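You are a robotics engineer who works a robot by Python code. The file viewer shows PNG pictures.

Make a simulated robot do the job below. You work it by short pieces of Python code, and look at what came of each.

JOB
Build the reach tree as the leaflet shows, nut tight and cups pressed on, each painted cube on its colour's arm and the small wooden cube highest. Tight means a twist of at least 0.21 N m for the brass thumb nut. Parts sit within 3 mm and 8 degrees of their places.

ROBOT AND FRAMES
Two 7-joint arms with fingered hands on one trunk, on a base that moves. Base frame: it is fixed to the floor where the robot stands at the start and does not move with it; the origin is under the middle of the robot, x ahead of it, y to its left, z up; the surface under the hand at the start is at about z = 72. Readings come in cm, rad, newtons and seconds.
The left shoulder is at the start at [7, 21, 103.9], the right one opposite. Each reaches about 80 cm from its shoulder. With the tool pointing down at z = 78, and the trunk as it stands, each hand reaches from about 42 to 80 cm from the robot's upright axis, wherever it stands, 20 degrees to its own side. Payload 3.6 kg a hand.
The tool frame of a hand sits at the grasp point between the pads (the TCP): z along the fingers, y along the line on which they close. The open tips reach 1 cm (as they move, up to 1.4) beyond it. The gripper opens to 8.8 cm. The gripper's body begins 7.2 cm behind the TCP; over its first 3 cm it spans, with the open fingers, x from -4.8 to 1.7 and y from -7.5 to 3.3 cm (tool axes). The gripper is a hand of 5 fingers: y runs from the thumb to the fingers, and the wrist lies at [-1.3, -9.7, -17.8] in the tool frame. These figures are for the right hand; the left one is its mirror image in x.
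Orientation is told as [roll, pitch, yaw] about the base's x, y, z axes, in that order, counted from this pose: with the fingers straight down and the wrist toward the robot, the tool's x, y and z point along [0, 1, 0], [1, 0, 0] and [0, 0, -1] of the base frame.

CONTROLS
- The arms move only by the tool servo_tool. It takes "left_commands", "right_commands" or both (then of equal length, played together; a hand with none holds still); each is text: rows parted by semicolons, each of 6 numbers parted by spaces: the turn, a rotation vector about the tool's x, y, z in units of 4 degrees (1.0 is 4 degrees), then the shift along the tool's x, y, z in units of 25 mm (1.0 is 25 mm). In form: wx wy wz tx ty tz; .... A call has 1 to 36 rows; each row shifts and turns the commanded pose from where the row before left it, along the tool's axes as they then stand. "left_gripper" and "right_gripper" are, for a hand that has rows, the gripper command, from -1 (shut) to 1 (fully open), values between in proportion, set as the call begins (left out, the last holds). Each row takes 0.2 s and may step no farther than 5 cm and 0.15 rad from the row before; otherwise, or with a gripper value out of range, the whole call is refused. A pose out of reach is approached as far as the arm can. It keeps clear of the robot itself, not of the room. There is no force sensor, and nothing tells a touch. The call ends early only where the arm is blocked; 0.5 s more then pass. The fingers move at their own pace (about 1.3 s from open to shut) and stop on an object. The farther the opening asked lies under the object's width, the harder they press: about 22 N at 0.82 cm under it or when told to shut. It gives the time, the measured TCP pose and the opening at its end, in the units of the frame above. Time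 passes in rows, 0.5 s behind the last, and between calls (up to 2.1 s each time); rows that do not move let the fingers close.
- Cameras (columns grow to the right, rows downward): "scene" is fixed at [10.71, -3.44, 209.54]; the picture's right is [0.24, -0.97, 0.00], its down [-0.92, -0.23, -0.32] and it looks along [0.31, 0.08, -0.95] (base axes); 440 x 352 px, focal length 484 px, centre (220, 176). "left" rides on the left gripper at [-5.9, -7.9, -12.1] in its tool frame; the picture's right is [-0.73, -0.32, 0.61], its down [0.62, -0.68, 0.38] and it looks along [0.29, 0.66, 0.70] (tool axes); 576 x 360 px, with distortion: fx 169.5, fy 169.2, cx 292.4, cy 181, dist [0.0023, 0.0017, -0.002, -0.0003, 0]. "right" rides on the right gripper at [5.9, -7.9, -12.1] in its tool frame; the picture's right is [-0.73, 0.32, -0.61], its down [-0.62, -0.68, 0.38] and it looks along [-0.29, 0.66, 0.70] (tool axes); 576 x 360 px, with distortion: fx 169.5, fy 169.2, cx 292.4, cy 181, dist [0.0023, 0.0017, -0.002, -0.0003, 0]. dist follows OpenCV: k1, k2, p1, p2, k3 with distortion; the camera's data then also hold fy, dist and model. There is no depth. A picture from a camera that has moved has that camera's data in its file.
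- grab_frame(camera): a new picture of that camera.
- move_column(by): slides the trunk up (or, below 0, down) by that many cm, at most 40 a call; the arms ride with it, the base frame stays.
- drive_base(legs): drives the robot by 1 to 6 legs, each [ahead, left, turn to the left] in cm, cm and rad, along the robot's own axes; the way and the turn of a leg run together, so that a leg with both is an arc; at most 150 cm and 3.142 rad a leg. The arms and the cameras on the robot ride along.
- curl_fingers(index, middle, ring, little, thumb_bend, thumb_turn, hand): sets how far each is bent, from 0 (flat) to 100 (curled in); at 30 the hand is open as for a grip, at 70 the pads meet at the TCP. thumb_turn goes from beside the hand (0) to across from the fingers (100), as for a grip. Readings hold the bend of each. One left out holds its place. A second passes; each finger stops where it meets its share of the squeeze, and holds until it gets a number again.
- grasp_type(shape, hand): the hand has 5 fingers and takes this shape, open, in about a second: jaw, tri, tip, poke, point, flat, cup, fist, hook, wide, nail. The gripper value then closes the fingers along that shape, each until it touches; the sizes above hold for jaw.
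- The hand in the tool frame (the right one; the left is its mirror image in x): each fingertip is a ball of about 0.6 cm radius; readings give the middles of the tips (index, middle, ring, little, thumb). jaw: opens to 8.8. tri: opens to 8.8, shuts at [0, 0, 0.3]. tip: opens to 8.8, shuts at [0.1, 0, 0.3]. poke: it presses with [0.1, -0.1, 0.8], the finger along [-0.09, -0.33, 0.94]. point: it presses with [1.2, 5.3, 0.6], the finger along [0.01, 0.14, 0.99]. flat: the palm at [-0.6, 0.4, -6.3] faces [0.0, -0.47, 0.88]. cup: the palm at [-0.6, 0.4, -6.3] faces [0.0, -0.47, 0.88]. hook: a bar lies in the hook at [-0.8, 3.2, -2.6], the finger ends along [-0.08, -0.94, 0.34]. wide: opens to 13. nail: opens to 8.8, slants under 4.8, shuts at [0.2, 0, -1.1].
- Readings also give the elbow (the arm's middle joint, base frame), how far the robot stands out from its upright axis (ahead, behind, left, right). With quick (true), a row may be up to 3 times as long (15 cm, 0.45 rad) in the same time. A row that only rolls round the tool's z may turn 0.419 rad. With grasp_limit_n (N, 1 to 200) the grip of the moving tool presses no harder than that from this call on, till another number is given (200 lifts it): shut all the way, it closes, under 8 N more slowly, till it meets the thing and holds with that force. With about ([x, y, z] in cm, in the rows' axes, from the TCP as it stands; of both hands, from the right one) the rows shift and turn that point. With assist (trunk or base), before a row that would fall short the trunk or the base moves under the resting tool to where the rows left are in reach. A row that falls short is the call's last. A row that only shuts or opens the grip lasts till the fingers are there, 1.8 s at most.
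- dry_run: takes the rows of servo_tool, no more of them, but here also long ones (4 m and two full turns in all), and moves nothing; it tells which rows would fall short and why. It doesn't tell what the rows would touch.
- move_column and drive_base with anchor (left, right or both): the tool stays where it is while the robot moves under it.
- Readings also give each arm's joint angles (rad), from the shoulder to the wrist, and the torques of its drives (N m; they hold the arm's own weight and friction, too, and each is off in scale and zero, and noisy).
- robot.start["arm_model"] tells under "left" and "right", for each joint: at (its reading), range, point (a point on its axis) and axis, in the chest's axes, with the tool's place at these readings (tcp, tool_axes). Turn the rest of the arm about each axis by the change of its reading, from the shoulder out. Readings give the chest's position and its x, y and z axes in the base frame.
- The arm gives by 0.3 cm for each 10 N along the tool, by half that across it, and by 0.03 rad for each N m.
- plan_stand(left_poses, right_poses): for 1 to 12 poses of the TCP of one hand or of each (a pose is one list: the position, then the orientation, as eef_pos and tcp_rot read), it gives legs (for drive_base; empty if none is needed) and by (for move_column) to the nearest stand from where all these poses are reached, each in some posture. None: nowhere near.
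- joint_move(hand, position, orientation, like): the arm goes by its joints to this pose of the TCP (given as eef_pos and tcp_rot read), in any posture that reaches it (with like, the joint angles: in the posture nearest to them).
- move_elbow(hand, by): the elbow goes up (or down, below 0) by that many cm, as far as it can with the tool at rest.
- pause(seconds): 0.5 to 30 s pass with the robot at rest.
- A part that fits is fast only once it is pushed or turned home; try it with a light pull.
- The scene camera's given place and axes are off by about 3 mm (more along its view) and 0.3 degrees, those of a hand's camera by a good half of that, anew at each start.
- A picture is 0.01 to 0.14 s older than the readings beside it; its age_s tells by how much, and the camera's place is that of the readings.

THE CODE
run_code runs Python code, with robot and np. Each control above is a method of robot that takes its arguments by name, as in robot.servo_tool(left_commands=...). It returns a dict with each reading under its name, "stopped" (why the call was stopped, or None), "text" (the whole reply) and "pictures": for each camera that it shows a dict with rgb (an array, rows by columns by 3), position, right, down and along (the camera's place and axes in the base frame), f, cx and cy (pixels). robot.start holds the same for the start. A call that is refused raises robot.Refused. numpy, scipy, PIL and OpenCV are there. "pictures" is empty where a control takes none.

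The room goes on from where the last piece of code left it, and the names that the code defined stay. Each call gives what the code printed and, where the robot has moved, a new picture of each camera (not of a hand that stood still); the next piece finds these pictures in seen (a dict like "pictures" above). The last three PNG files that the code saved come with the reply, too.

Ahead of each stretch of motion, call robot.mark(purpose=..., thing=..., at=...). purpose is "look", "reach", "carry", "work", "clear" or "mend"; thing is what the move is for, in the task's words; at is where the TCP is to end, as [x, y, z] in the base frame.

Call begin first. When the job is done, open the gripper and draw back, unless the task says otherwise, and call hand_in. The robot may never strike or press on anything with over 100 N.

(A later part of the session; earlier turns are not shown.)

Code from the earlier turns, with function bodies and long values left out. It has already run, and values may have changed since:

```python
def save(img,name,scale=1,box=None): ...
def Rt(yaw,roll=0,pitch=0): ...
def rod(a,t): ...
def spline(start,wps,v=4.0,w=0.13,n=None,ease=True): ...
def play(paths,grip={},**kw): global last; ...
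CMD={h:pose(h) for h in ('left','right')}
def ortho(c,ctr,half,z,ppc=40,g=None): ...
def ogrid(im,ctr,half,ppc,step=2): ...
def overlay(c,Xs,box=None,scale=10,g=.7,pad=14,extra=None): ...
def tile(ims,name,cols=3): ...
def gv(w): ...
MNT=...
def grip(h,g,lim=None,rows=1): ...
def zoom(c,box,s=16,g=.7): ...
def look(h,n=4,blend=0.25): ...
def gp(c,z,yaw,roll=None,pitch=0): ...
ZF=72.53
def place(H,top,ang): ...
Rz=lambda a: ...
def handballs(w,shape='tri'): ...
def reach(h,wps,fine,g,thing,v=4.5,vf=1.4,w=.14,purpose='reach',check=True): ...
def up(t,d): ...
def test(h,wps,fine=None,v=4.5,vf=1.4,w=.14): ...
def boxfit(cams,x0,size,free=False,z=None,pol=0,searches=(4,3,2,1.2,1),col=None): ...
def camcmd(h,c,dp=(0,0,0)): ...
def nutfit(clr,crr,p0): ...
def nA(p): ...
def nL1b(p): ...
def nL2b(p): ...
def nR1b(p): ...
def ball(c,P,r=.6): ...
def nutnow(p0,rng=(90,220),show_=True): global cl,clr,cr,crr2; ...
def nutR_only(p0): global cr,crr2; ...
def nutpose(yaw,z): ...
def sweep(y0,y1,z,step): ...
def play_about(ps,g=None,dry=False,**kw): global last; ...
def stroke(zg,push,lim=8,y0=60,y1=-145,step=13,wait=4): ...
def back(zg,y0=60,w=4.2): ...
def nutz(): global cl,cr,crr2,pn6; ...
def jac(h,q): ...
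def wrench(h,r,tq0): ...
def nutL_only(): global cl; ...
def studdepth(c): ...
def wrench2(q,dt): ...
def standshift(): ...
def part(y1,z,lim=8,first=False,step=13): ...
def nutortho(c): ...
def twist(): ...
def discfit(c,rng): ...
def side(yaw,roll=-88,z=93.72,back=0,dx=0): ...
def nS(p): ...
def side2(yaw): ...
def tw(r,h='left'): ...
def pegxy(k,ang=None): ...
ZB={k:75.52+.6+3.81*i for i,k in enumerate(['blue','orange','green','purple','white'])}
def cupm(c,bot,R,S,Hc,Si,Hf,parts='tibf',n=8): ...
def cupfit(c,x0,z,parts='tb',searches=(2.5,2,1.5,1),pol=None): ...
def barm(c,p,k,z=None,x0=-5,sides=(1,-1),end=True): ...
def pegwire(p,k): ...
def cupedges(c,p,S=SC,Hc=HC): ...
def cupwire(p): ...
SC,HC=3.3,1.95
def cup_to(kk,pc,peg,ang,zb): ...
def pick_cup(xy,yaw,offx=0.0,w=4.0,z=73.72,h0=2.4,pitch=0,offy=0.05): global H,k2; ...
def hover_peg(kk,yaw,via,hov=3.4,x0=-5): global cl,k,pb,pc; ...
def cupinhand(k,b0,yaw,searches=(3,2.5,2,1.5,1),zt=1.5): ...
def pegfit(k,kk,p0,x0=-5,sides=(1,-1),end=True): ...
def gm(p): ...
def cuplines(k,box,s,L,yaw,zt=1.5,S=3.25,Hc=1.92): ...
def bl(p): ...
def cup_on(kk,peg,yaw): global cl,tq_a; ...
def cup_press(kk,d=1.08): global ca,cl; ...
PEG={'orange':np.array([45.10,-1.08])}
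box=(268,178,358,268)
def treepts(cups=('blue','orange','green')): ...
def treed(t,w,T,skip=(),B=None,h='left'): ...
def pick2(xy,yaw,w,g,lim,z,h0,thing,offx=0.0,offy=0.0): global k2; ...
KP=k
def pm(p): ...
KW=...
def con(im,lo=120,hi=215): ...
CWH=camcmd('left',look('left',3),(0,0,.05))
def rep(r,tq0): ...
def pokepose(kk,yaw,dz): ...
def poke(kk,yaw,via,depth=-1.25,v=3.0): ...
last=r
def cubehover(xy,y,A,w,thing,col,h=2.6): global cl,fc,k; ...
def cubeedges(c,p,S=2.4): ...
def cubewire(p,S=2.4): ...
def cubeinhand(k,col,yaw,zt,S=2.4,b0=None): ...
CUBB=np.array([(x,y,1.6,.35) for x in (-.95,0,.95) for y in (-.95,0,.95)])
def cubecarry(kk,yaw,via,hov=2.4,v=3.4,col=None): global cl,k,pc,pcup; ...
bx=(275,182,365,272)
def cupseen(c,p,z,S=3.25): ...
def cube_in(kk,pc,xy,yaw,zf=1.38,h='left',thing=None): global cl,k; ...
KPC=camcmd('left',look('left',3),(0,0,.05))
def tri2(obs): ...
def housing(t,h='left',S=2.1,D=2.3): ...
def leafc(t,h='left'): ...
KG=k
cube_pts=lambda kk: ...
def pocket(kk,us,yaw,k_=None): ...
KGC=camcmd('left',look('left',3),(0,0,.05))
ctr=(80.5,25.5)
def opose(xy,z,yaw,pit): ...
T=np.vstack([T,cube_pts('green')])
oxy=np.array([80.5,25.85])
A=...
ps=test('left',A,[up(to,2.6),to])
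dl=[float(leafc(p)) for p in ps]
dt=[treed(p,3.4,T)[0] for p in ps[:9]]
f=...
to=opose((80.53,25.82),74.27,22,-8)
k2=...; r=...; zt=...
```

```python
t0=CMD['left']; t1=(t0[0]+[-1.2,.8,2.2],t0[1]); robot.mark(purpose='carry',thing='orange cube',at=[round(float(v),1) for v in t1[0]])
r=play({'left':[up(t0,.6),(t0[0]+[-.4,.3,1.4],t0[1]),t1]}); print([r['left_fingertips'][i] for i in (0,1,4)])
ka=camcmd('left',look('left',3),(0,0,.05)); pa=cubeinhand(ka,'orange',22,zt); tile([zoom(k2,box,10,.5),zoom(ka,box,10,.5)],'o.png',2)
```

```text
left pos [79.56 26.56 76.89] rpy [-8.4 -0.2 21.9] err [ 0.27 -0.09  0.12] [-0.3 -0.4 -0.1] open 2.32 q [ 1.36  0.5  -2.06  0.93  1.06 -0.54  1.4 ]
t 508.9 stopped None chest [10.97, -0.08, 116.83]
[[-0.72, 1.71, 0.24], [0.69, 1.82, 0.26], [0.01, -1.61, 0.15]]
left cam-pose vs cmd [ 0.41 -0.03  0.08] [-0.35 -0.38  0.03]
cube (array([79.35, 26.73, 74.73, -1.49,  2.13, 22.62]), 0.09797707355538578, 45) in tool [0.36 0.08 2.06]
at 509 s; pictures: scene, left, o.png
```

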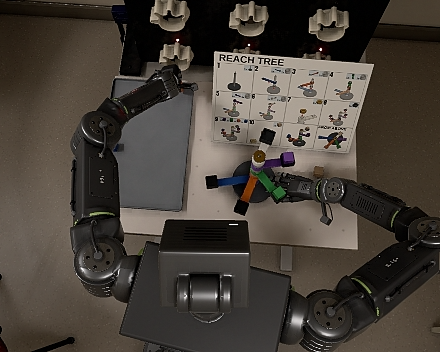

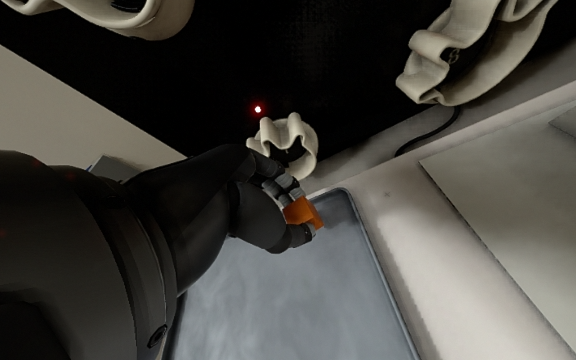

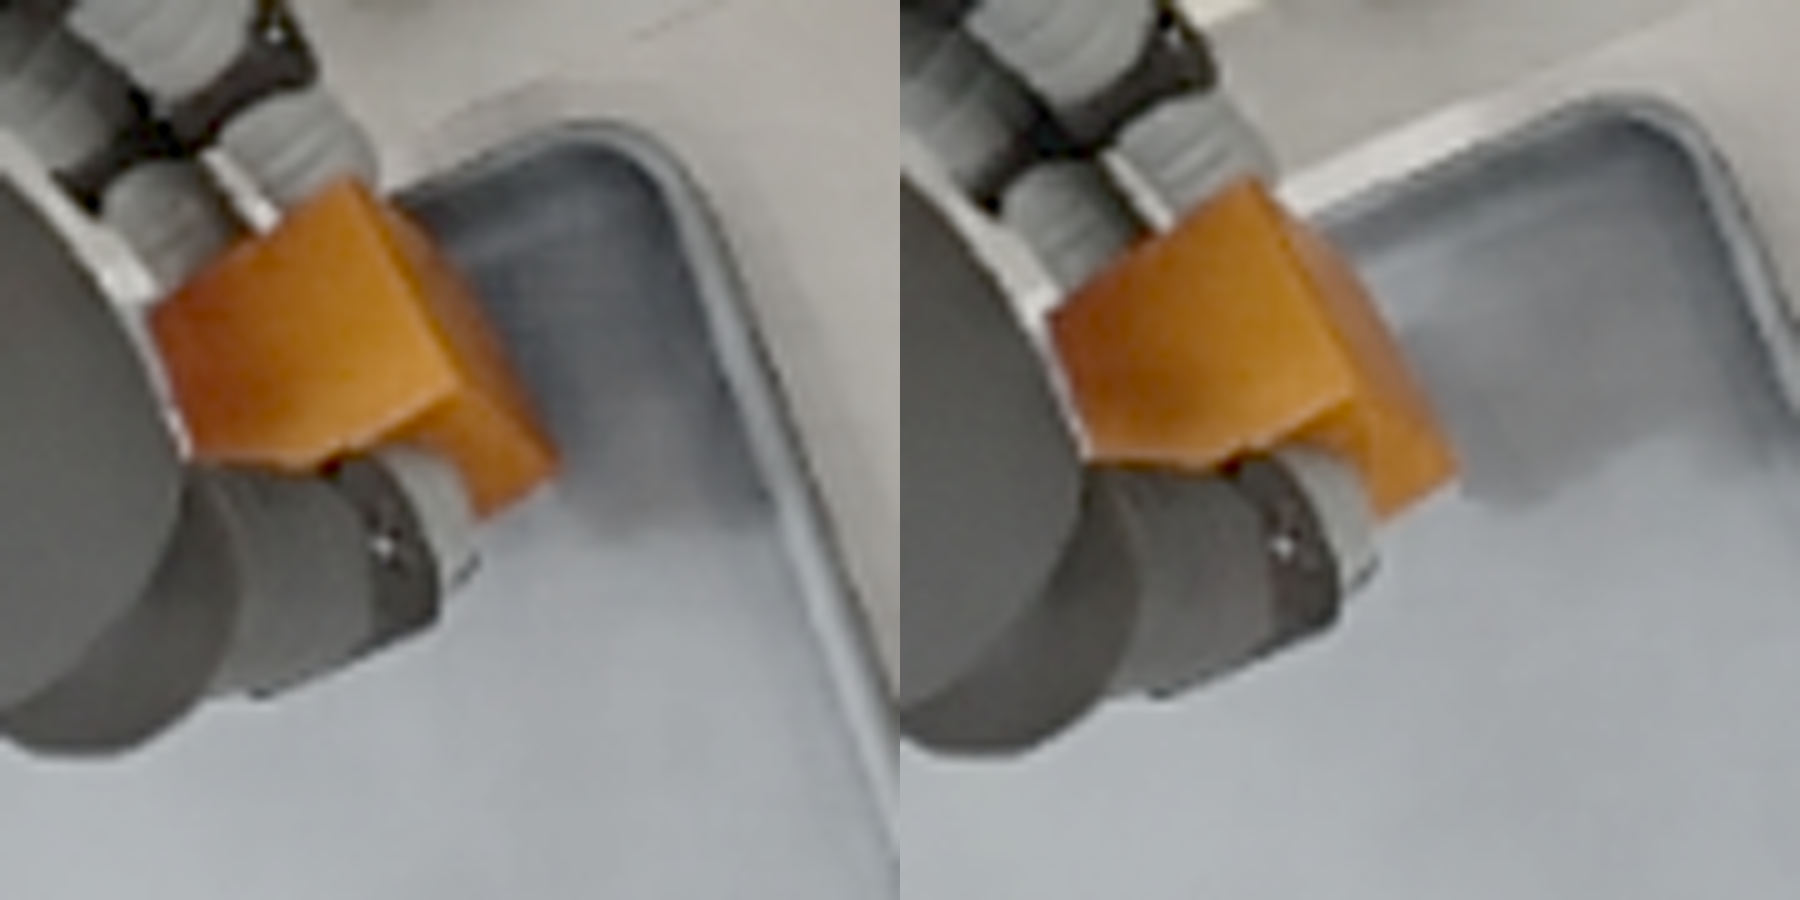

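```python
Rk=ka['tcp'][1]; H=(np.array([0.32,0.06,2.07]),Rk.T@Rz(22.6)); ZT=(-(Rk@H[0])[2]); print(ZT)
W=[place(H,(73,28.5,77),15),place(H,(59,23,80),4),place(H,(48.5,10,84),-6),place(H,(*PEG['orange'],ZB['orange']+HC+2.4),-8.8)]
ps=spline(CMD['left'],W,3.4,.14); B=np.vstack([handballs(2.3),CUBB]); d=[treed(p,3,T,B=B)[0] for p in ps]; dl=[float(leafc(p)) for p in ps]; print(d[-7:],dl[:6])
if min(d)>1 and min(dl)>2.5:
    r=reach('left',W,None,None,'orange cube',v=3.4,purpose='carry')
    cl=look('left'); k=camcmd('left',cl,(0,0,.05)); pc=cubeinhand(k,'orange',-8.8,ZT); pcup=np.r_[PEG['orange'],ZB['orange'],0,0,-8.8]
    tile([overlay(k,cubewire(pc),scale=10,g=.5,box=bx),overlay(k,cupwire(pcup),scale=10,g=.45,box=bx)],'o.png',2)
```

```text
2.094304176054537
[5.36, 5.6, 5.98, 5.52, 3.19, 2.48, 2.5] [5.1, 8.1, 11.0, 12.2, 11.1, 10.6]
17 rows: every row is in reach
left pos [45.31 -1.04 86.45] rpy [-8.7 -0.5 -9.3] err [ 0.18 -0.03  0.08] [-0.2 -0.3  0. ] open 2.28 q [ 1.53  0.36 -2.08  2.37  0.48 -1.41  2.15]
t 512.9 stopped None chest [11.0, -0.1, 116.77]
  elbow [47.48, 29.53, 114.27] tips [[-0.72, 1.71, 0.24], [0.77, 1.68, 0.35], [-0.07, -1.61, 0.15]]
left cam-pose vs cmd [0.16 0.11 0.02] [-0.31 -0.22 -0.11]
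cube (array([45.16, -1.09, 84.33, -2.7 ,  4.28, -8.8 ]), 0.09705323481733491, 34) in tool [0.24 0.03 2.08]
at 513 s; pictures: scene, left, o.png
```

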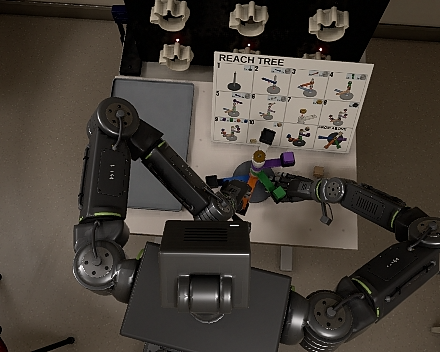

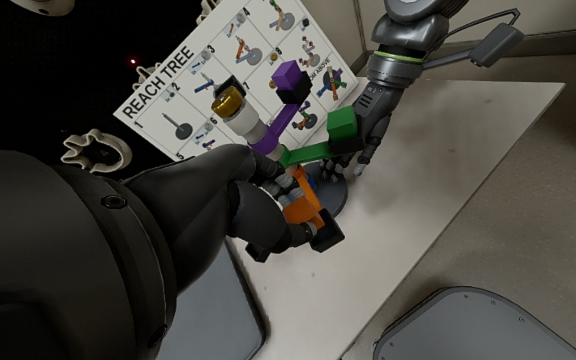

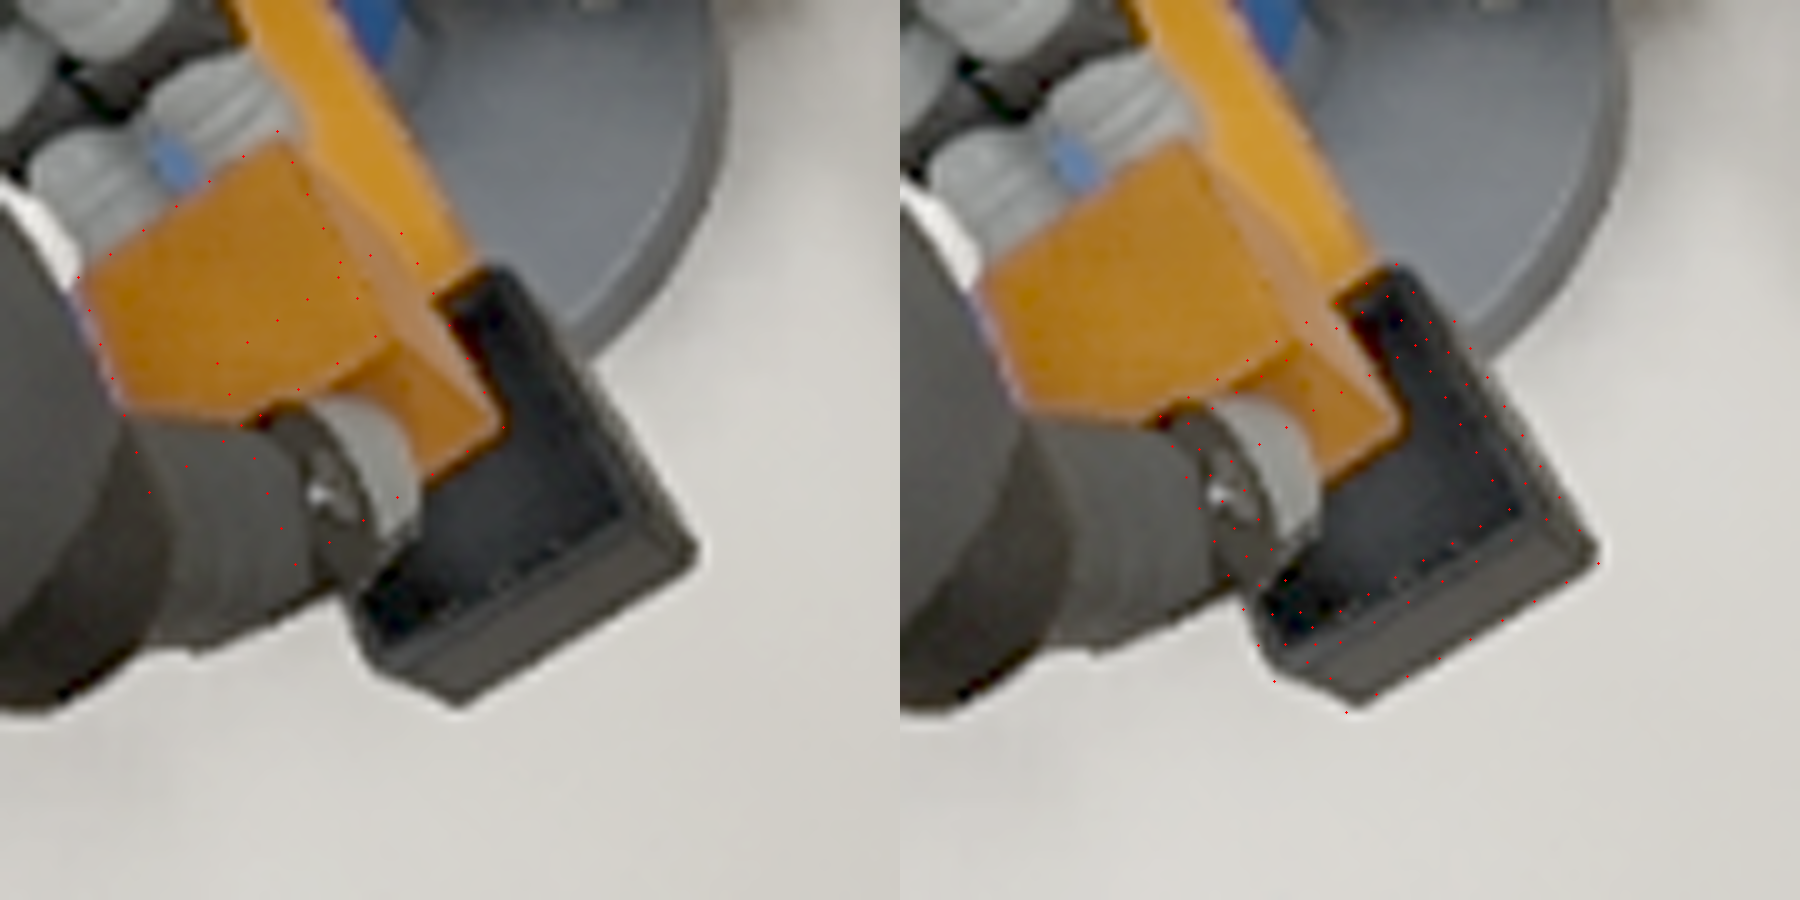

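```python
c,fp=pocket('orange',((492,292),(625,513),(388,650)),-8.8)
tgt=(c+fp[:2])/2; print(tgt)
if np.linalg.norm(tgt-PEG['orange'])<.2:
    pc=np.array([45.19,-1.06,84.33,0,0,-8.8]); r=cube_in('orange',pc,tgt,-8.8,zf=1.42); save(zoom(k,box,10,.5),'o.png')
```

```text
corners [45.17 -1.04] -7.7 -9.8 2.88 2.88
fit (array([45.1 , -1.13, -8.75]), 0.11802152297321414, 44)
[45.13 -1.09]
left pos [45.41 -1.14 83.39] rpy [-8.7 -0.5 -9.4] err [ 0.34 -0.1  -0.  ] [-0.2 -0.3 -0. ] open 2.04 q [ 1.53  0.31 -2.18  2.32  0.42 -1.36  2.22]
t 515.7 stopped None chest [11.02, 0.0, 116.25]
   [[-0.71, 1.55, 0.3], [0.82, 1.55, 0.37], [0.01, -1.49, 0.18]] [10.16, 1.07, 4.87, 0.67, -0.45, -0.31, 0.0] ez -0.0 was 0.08
left cam-pose vs cmd [ 0.32  0.2  -0.02] [-0.33 -0.12 -0.25]
at 516 s; pictures: scene, left, o.png
```

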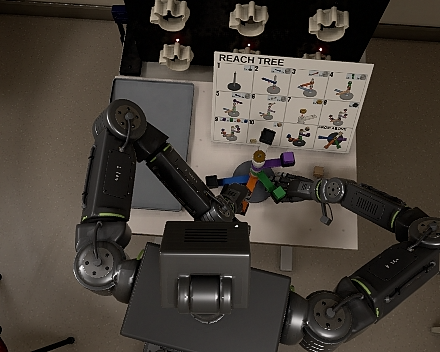

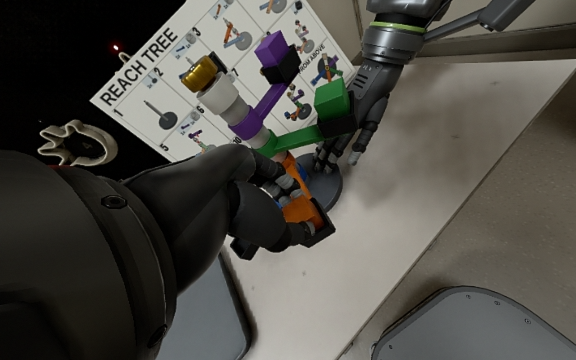

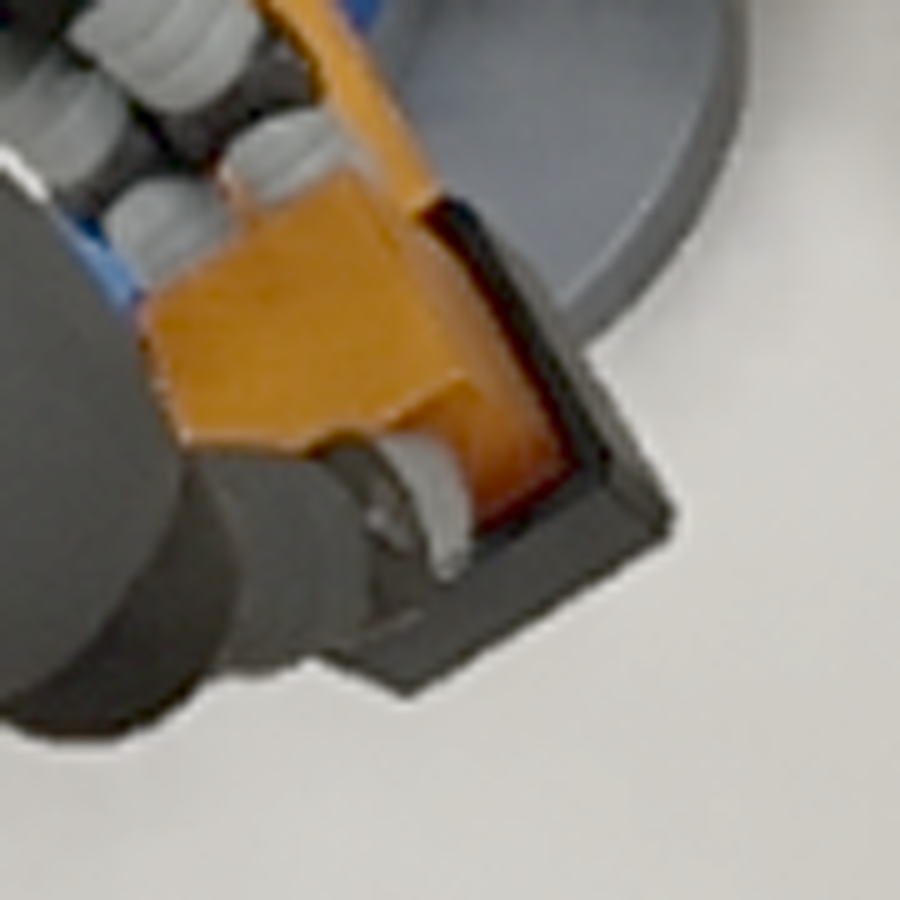

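```python
robot.mark(purpose='clear',thing='orange cube',at=[round(float(v),1) for v in CMD['left'][0]])
r=grip('left',gv(3.4)); KOC=camcmd('left',look('left',3),(0,0,.05)); save(zoom(KOC,box,10,.5),'o.png')
T=np.vstack([T,cube_pts('orange')]); bxy=np.array([56.42,41.07]); y=5
A=[up(CMD['left'],3.2),(np.array([47.,9,86.5]),Rt(-5,0)),(np.array([54.,33,82]),Rt(3,0))]
ps=test('left',A+[up(gp(bxy,ZF+1.65,y,0),4.6)],[gp(bxy,74.2,y,0)]); print([treed(p,3.4,T)[0] for p in ps[:8]])
```

```text
left pos [45.43 -1.13 83.38] rpy [-8.7 -0.5 -9.4] err [ 0.36 -0.09 -0.01] [-0.2 -0.3 -0. ] open 3.35 q [ 1.53  0.31 -2.18  2.32  0.42 -1.36  2.22]
t 517.2 stopped None chest [11.04, 0.0, 116.25]
  tips [[-0.73, 2.25, 0.42], [0.81, 2.19, 0.29], [2.15, -0.6, -4.72], [2.97, -0.73, -5.14], [0.0, -2.3, 0.18]]
left cam-pose vs cmd [ 0.33  0.21 -0.03] [-0.34 -0.13 -0.26]
16 every row is in reach
[1.5, 2.74, 6.08, 7.33, 7.37, 9.15, 12.25, 15.96]
at 517 s; pictures: scene, left, o.png
```

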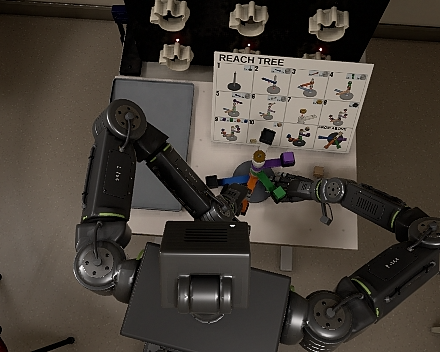

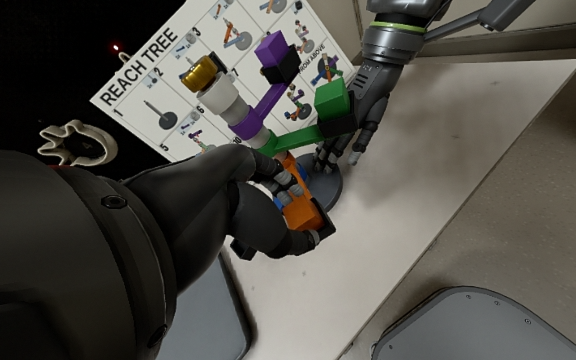

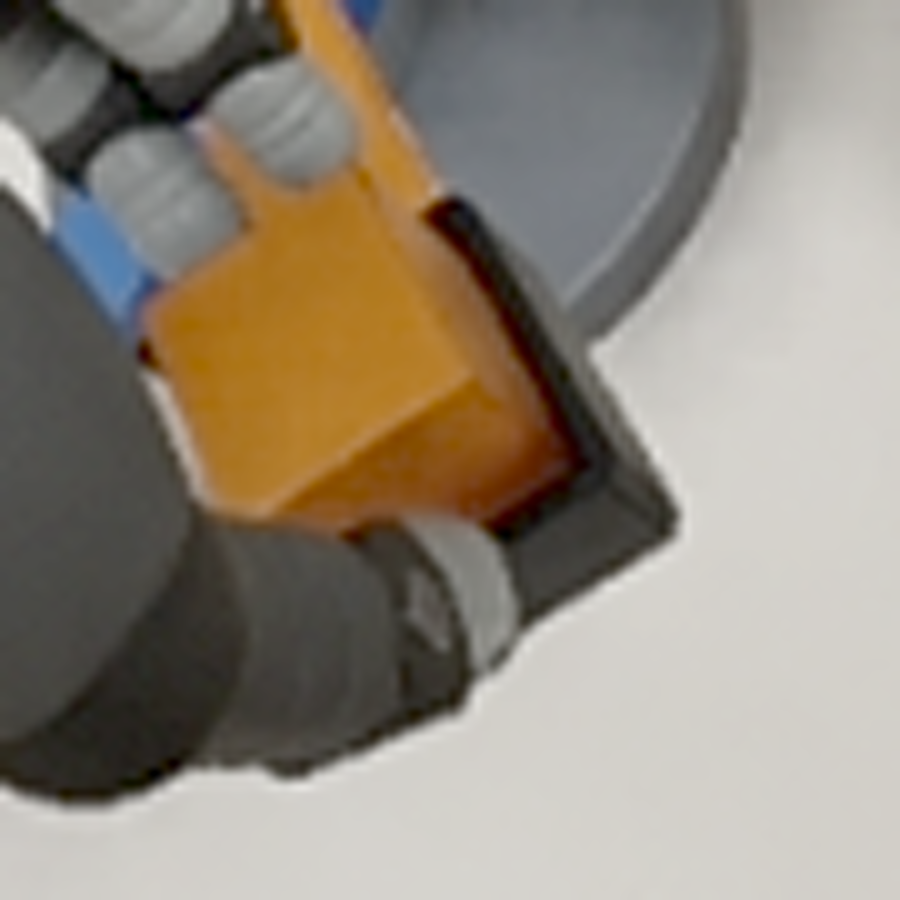

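```python
r=cubehover(bxy,5,A,3.4,'blue cube','blue') if False else None
t=gp(bxy,ZF+1.65,5,0); r=reach('left',A+[up(t,4.6)],[up(t,2.6)],None,'blue cube',vf=1.6)
cl=look('left'); k=camcmd('left',cl,(0,0,.05)); f,its=boxfit([k],(*bxy,5),(2.4,2.4),col='blue',pol=-1); print(f[:3]); fc=f[0]
tile([overlay(k,its[0][1](fc)[0],scale=10,g=.6),ogrid(ortho(k,bxy,3.5,ZF+2.4,110,.6),bxy,3.5,110,1)],'o.png',2)
```

```text
14 rows: every row is in reach
left pos [56.85 41.18 77.  ] rpy [-0.3 -0.3  5. ] err [ 0.38  0.11 -0.08] [-0.3 -0.4  0. ] open 3.39 q [ 1.5   1.36 -2.22  1.82  0.49 -0.49  1.32]
t 520.9 stopped None chest [10.9, 0.07, 115.99]
  elbow [26.5, 50.45, 113.55] tips [[-0.73, 2.25, 0.42], [0.85, 2.39, 0.28], [0.0, -2.3, 0.18]]
left cam-pose vs cmd [ 0.37  0.16 -0.19] [-0.25 -0.26 -0.14]
(array([56.4 , 41.05,  5.96]), 0.37783136875112966, 34)
at 521 s; pictures: scene, left, o.png
```

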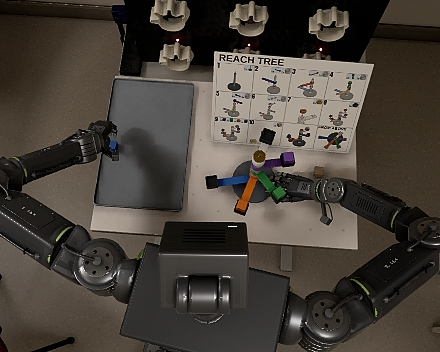

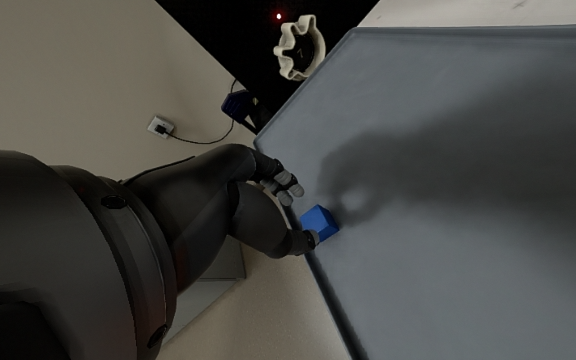

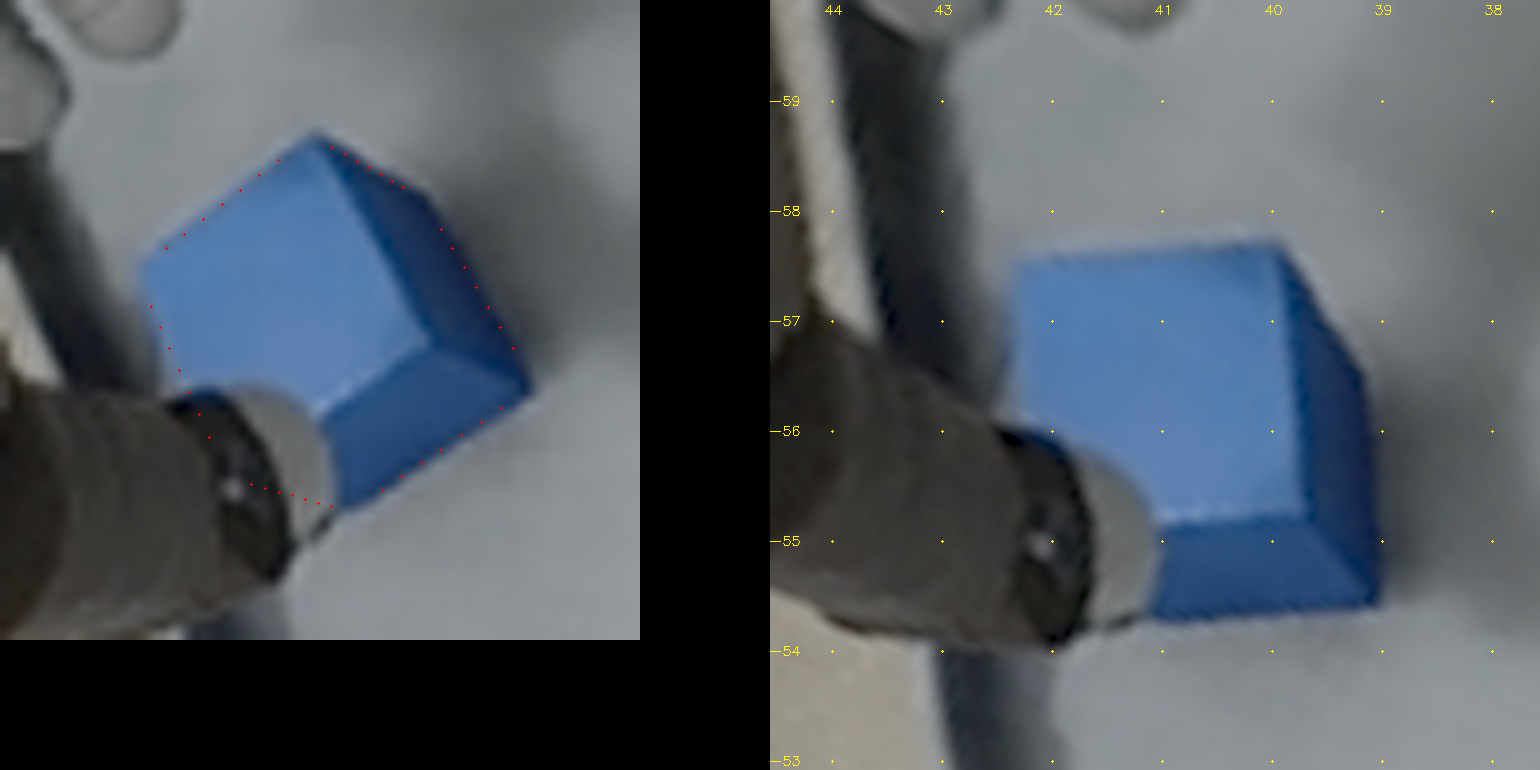

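```python
r=pick2(np.array([56.41,41.05]),5.3,None,1.85,7,ZF+1.66,2.59,'blue cube',offy=.03)
zt=k2['tcp'][0][2]-ZF; pa=cubeinhand(k2,'blue',5.3,zt); Rk=k2['tcp'][1]; d=Rk.T@(pa[:3]-k2['tcp'][0])
if r is not None and 1.95<r['left_opening']<2.5 and np.linalg.norm(d[:2])<.3:
    H=(np.array([0.0,0.03,zt]),Rk.T@Rz(5.3)); KB2=k2
    r=cubecarry('blue',21,[((55,32,78.5),9),((52.3,16,80.6),19)])
```

```text
left pos [56.84 40.95 74.49] rpy [-0.3 -0.3  5.4] err [ 0.46 -0.1   0.  ] [-0.3 -0.3  0.1] open 3.39 q [ 1.39  1.31 -2.17  1.76  0.37 -0.46  1.46]
t 522.2 stopped None chest [10.9, 0.07, 115.99]
   [[-0.73, 2.25, 0.42], [0.85, 2.39, 0.28], [0.0, -2.3, 0.18]]
left pos [56.69 40.83 74.43] rpy [-0.3 -0.3  5.4] err [ 0.31 -0.22 -0.06] [-0.3 -0.3  0.1] open 2.04 q [ 1.39  1.31 -2.17  1.76  0.36 -0.46  1.46]
t 523.7 stopped None chest [10.9, 0.06, 115.99]
  tips [[-0.7, 1.65, 0.37], [0.73, 1.69, 0.3], [2.09, -0.6, -5.11], [3.04, -0.56, -5.55], [-0.1, -1.63, 0.15]]
[60.0, 60.0, 99.0, 100.0, 60.0, 100.0]
left cam-pose vs cmd [ 0.34  0.17 -0.1 ] [-0.33 -0.3   0.09]
cube (array([56.39, 41.05, 72.76,  0.29, -0.48,  1.55]), 0.09654221970027886, 45) in tool [0.02 0.01 1.78]
[(20.95, 11), (17.74, 11), (14.51, 11), (11.33, 11), (8.24, 11), (5.42, 11), (3.18, 11), (2.48, 11), (2.47, 11)] 17.4
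12 rows: every row is in reach
left pos [51.74  8.96 82.44] rpy [-0.6 -0.6 20.7] err [ 0.3  -0.21 -0.04] [-0.1 -0.4 -0.4] open 2.13 q [ 1.7   0.34 -2.33  2.2   0.72 -1.42  2.5 ]
t 526.9 stopped None chest [11.07, -0.01, 116.76]
  elbow [47.51, 29.24, 117.97] tips [[-0.7, 1.65, 0.37], [0.85, 1.68, 0.36], [-0.1, -1.63, 0.15]]
left cam-pose vs cmd [ 0.32 -0.05 -0.  ] [-0.13 -0.26 -0.31]
cube (array([51.49,  9.2 , 80.52, -3.24,  3.36, 17.24]), 0.24266836008492643, 42) in tool [0.02 0.04 2.01]
at 527 s; pictures: scene, left, o.png
```

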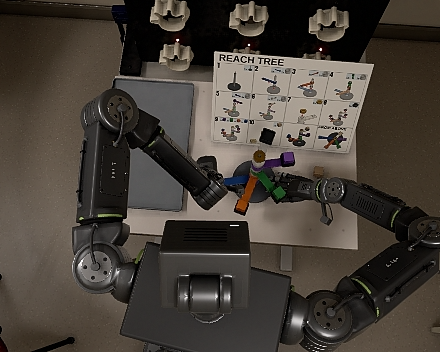

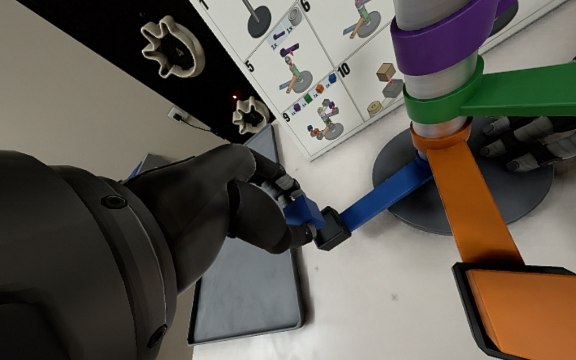

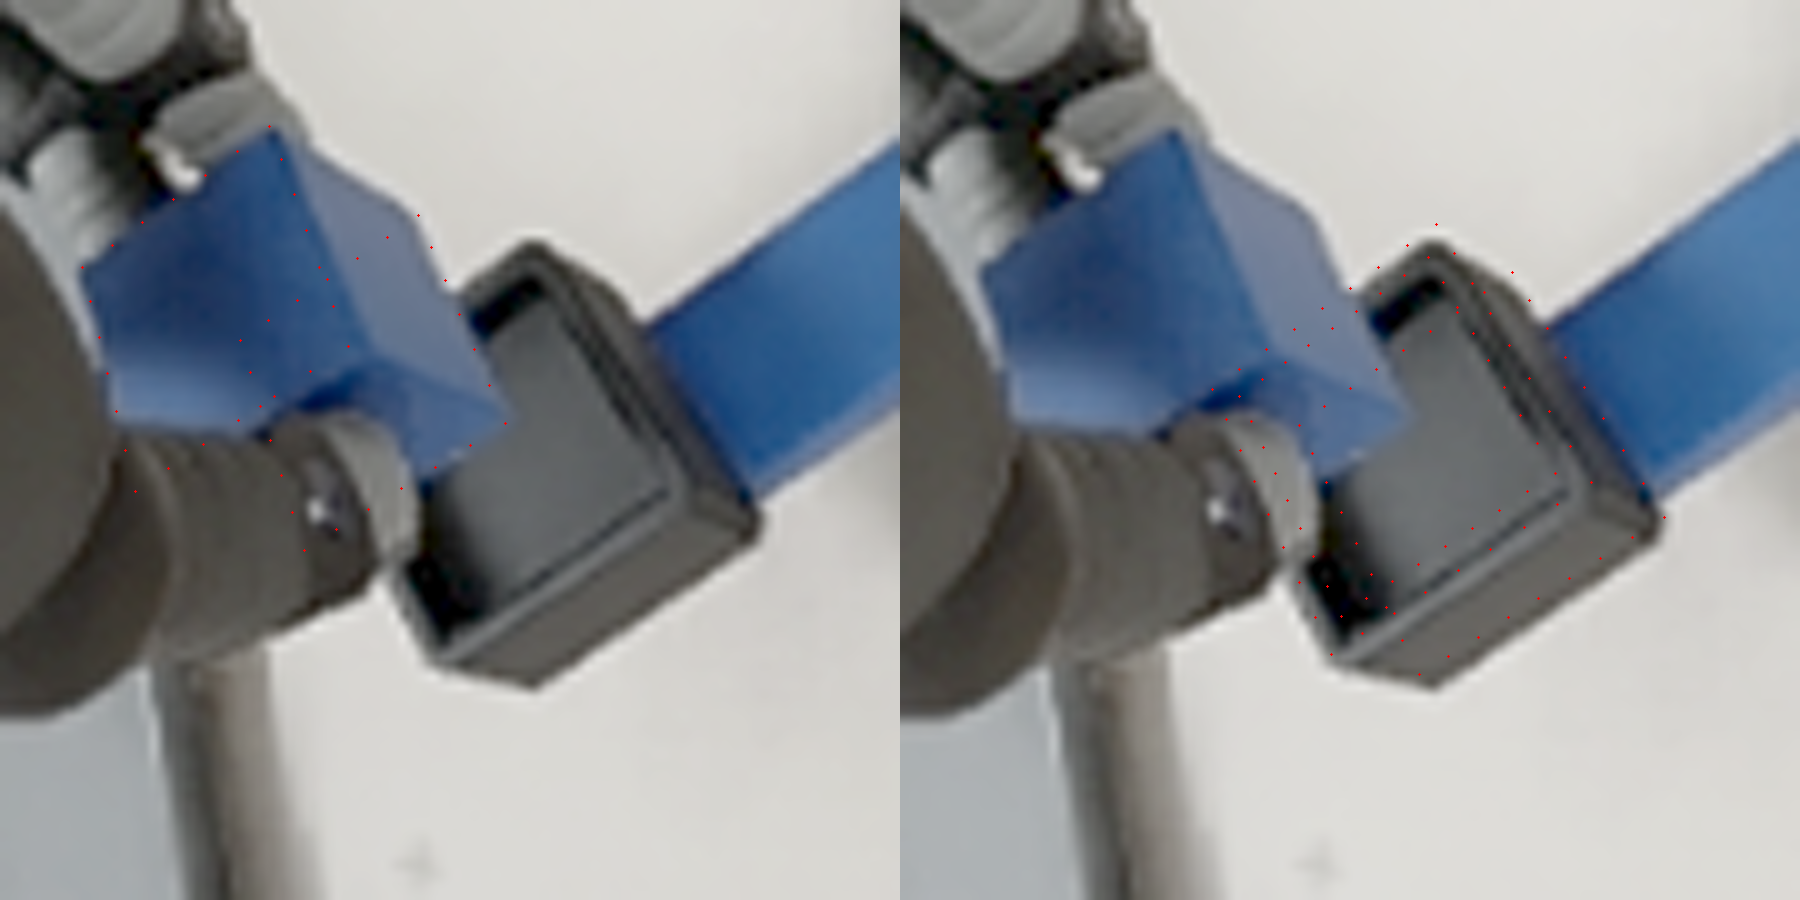

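```python
c,fp=pocket('blue',((535,270),(672,492),(442,645)),21)
for zt_ in (1.85,2.0): pcl=cuplines(k,bx,10,{'ft':[(82,270),(268,130)],'sb':[(415,215),(512,410)],'nb':[(508,422),(420,478)],'st':[(282,150),(370,345)],'nt':[(360,362),(255,432)]},19,zt=zt_,S=2.4,Hc=2.4)
```

```text
corners [51.26  9.16] 22.2 21.2 2.83 2.93
fit (array([51.24,  9.03, 21.81]), 0.21840034286067106, 44)
cup [51.47  9.11 80.68 -0.15 -0.13 18.95] in tool [-0.05  0.    1.85] tilt in tool [-0.06 -0.18 -0.  ] res [ 0.1 -0.  -0.   0.1  0.1 -0.  -0.1  0.1  0.1 -0.1 -0.  -0. ]
cup [51.54  9.18 80.53 -0.34 -0.07 18.77] in tool [-0.    0.08  2.  ] tilt in tool [ 0.06 -0.34 -0.  ] res [ 0.3  0.3 -0.   0.1  0.2  0.1 -0.2  0.1  0.1 -0.  -0.  -0. ]
at 527 s; pictures: none, as the robot has not moved
```

```python
print(last["left joints allow a turn about the tool's z of"])
pc=np.array([51.49,9.13,80.62,0,0,18.7]); r=cube_in('blue',pc,(51.25,9.08),21.5,zf=1.42); save(zoom(k,box,10,.5),'o.png')
```

```text
[1.571, -0.698]
left pos [51.64  8.94 79.51] rpy [-0.5 -0.5 23.7] err [ 0.44 -0.17  0.11] [ 0.  -0.3 -0.2] open 2.24 q [ 1.65  0.27 -2.38  2.13  0.72 -1.4   2.59]
t 528.8 stopped None chest [11.03, -0.06, 116.27]
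   [[-0.65, 1.53, 0.32], [0.78, 1.75, 0.17], [-0.1, -1.63, 0.15]] [10.33, -0.06, 4.07, 0.11, -0.12, -0.13, 0.03] ez 0.11 was -0.04
left cam-pose vs cmd [ 0.28 -0.03  0.18] [-0.15 -0.33 -0.19]
at 529 s; pictures: scene, left, o.png
```

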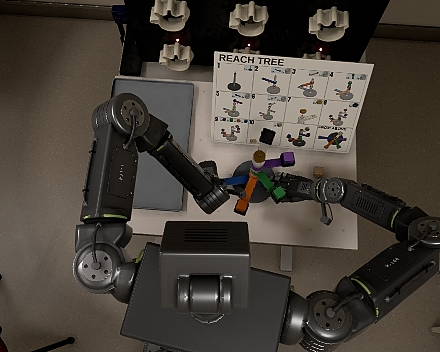

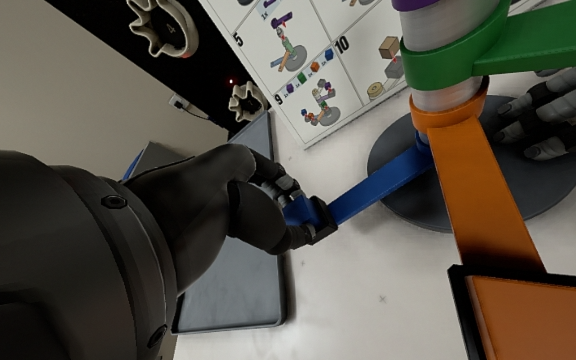

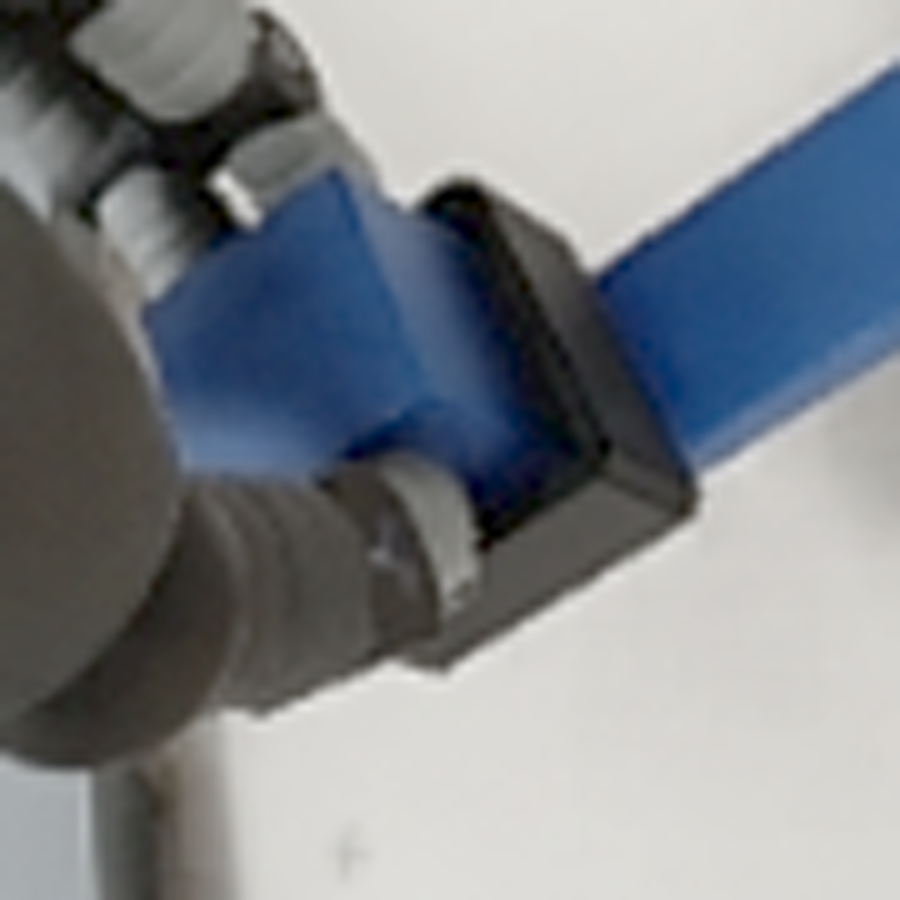

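```python
robot.mark(purpose='clear',thing='blue cube',at=[round(float(v),1) for v in CMD['left'][0]])
r=grip('left',gv(3.4)); KBC=camcmd('left',look('left',3),(0,0,.05)); save(zoom(KBC,box,10,.5),'o.png')
cs=look('scene'); cr=look('right'); ctr=(64,-20.6)
tile([ogrid(ortho(c,ctr,3.5,74.6,85,.6),ctr,3.5,85,1) for c in (cs,KP,KPC,CWH,KW,cr)],'o2.png',3)
```

```text
left pos [51.54  8.94 79.28] rpy [-0.5 -0.5 23.7] err [ 0.34 -0.17 -0.12] [ 0.  -0.3 -0.2] open 3.35 q [ 1.65  0.27 -2.38  2.13  0.71 -1.4   2.59]
t 531.2 stopped None chest [11.06, -0.06, 116.26]
  tips [[-0.73, 2.28, 0.4], [0.71, 2.27, 0.31], [2.15, -0.64, -4.7], [2.93, -0.77, -5.27], [0.16, -2.27, 0.26]]
left cam-pose vs cmd [ 0.27  0.01 -0.05] [-0.11 -0.2  -0.13]
right cam-pose vs cmd [0.08 0.31 0.7 ] [ 2.03 -0.85  0.09]
at 531 s; pictures: scene, left, o.png, o2.png
```

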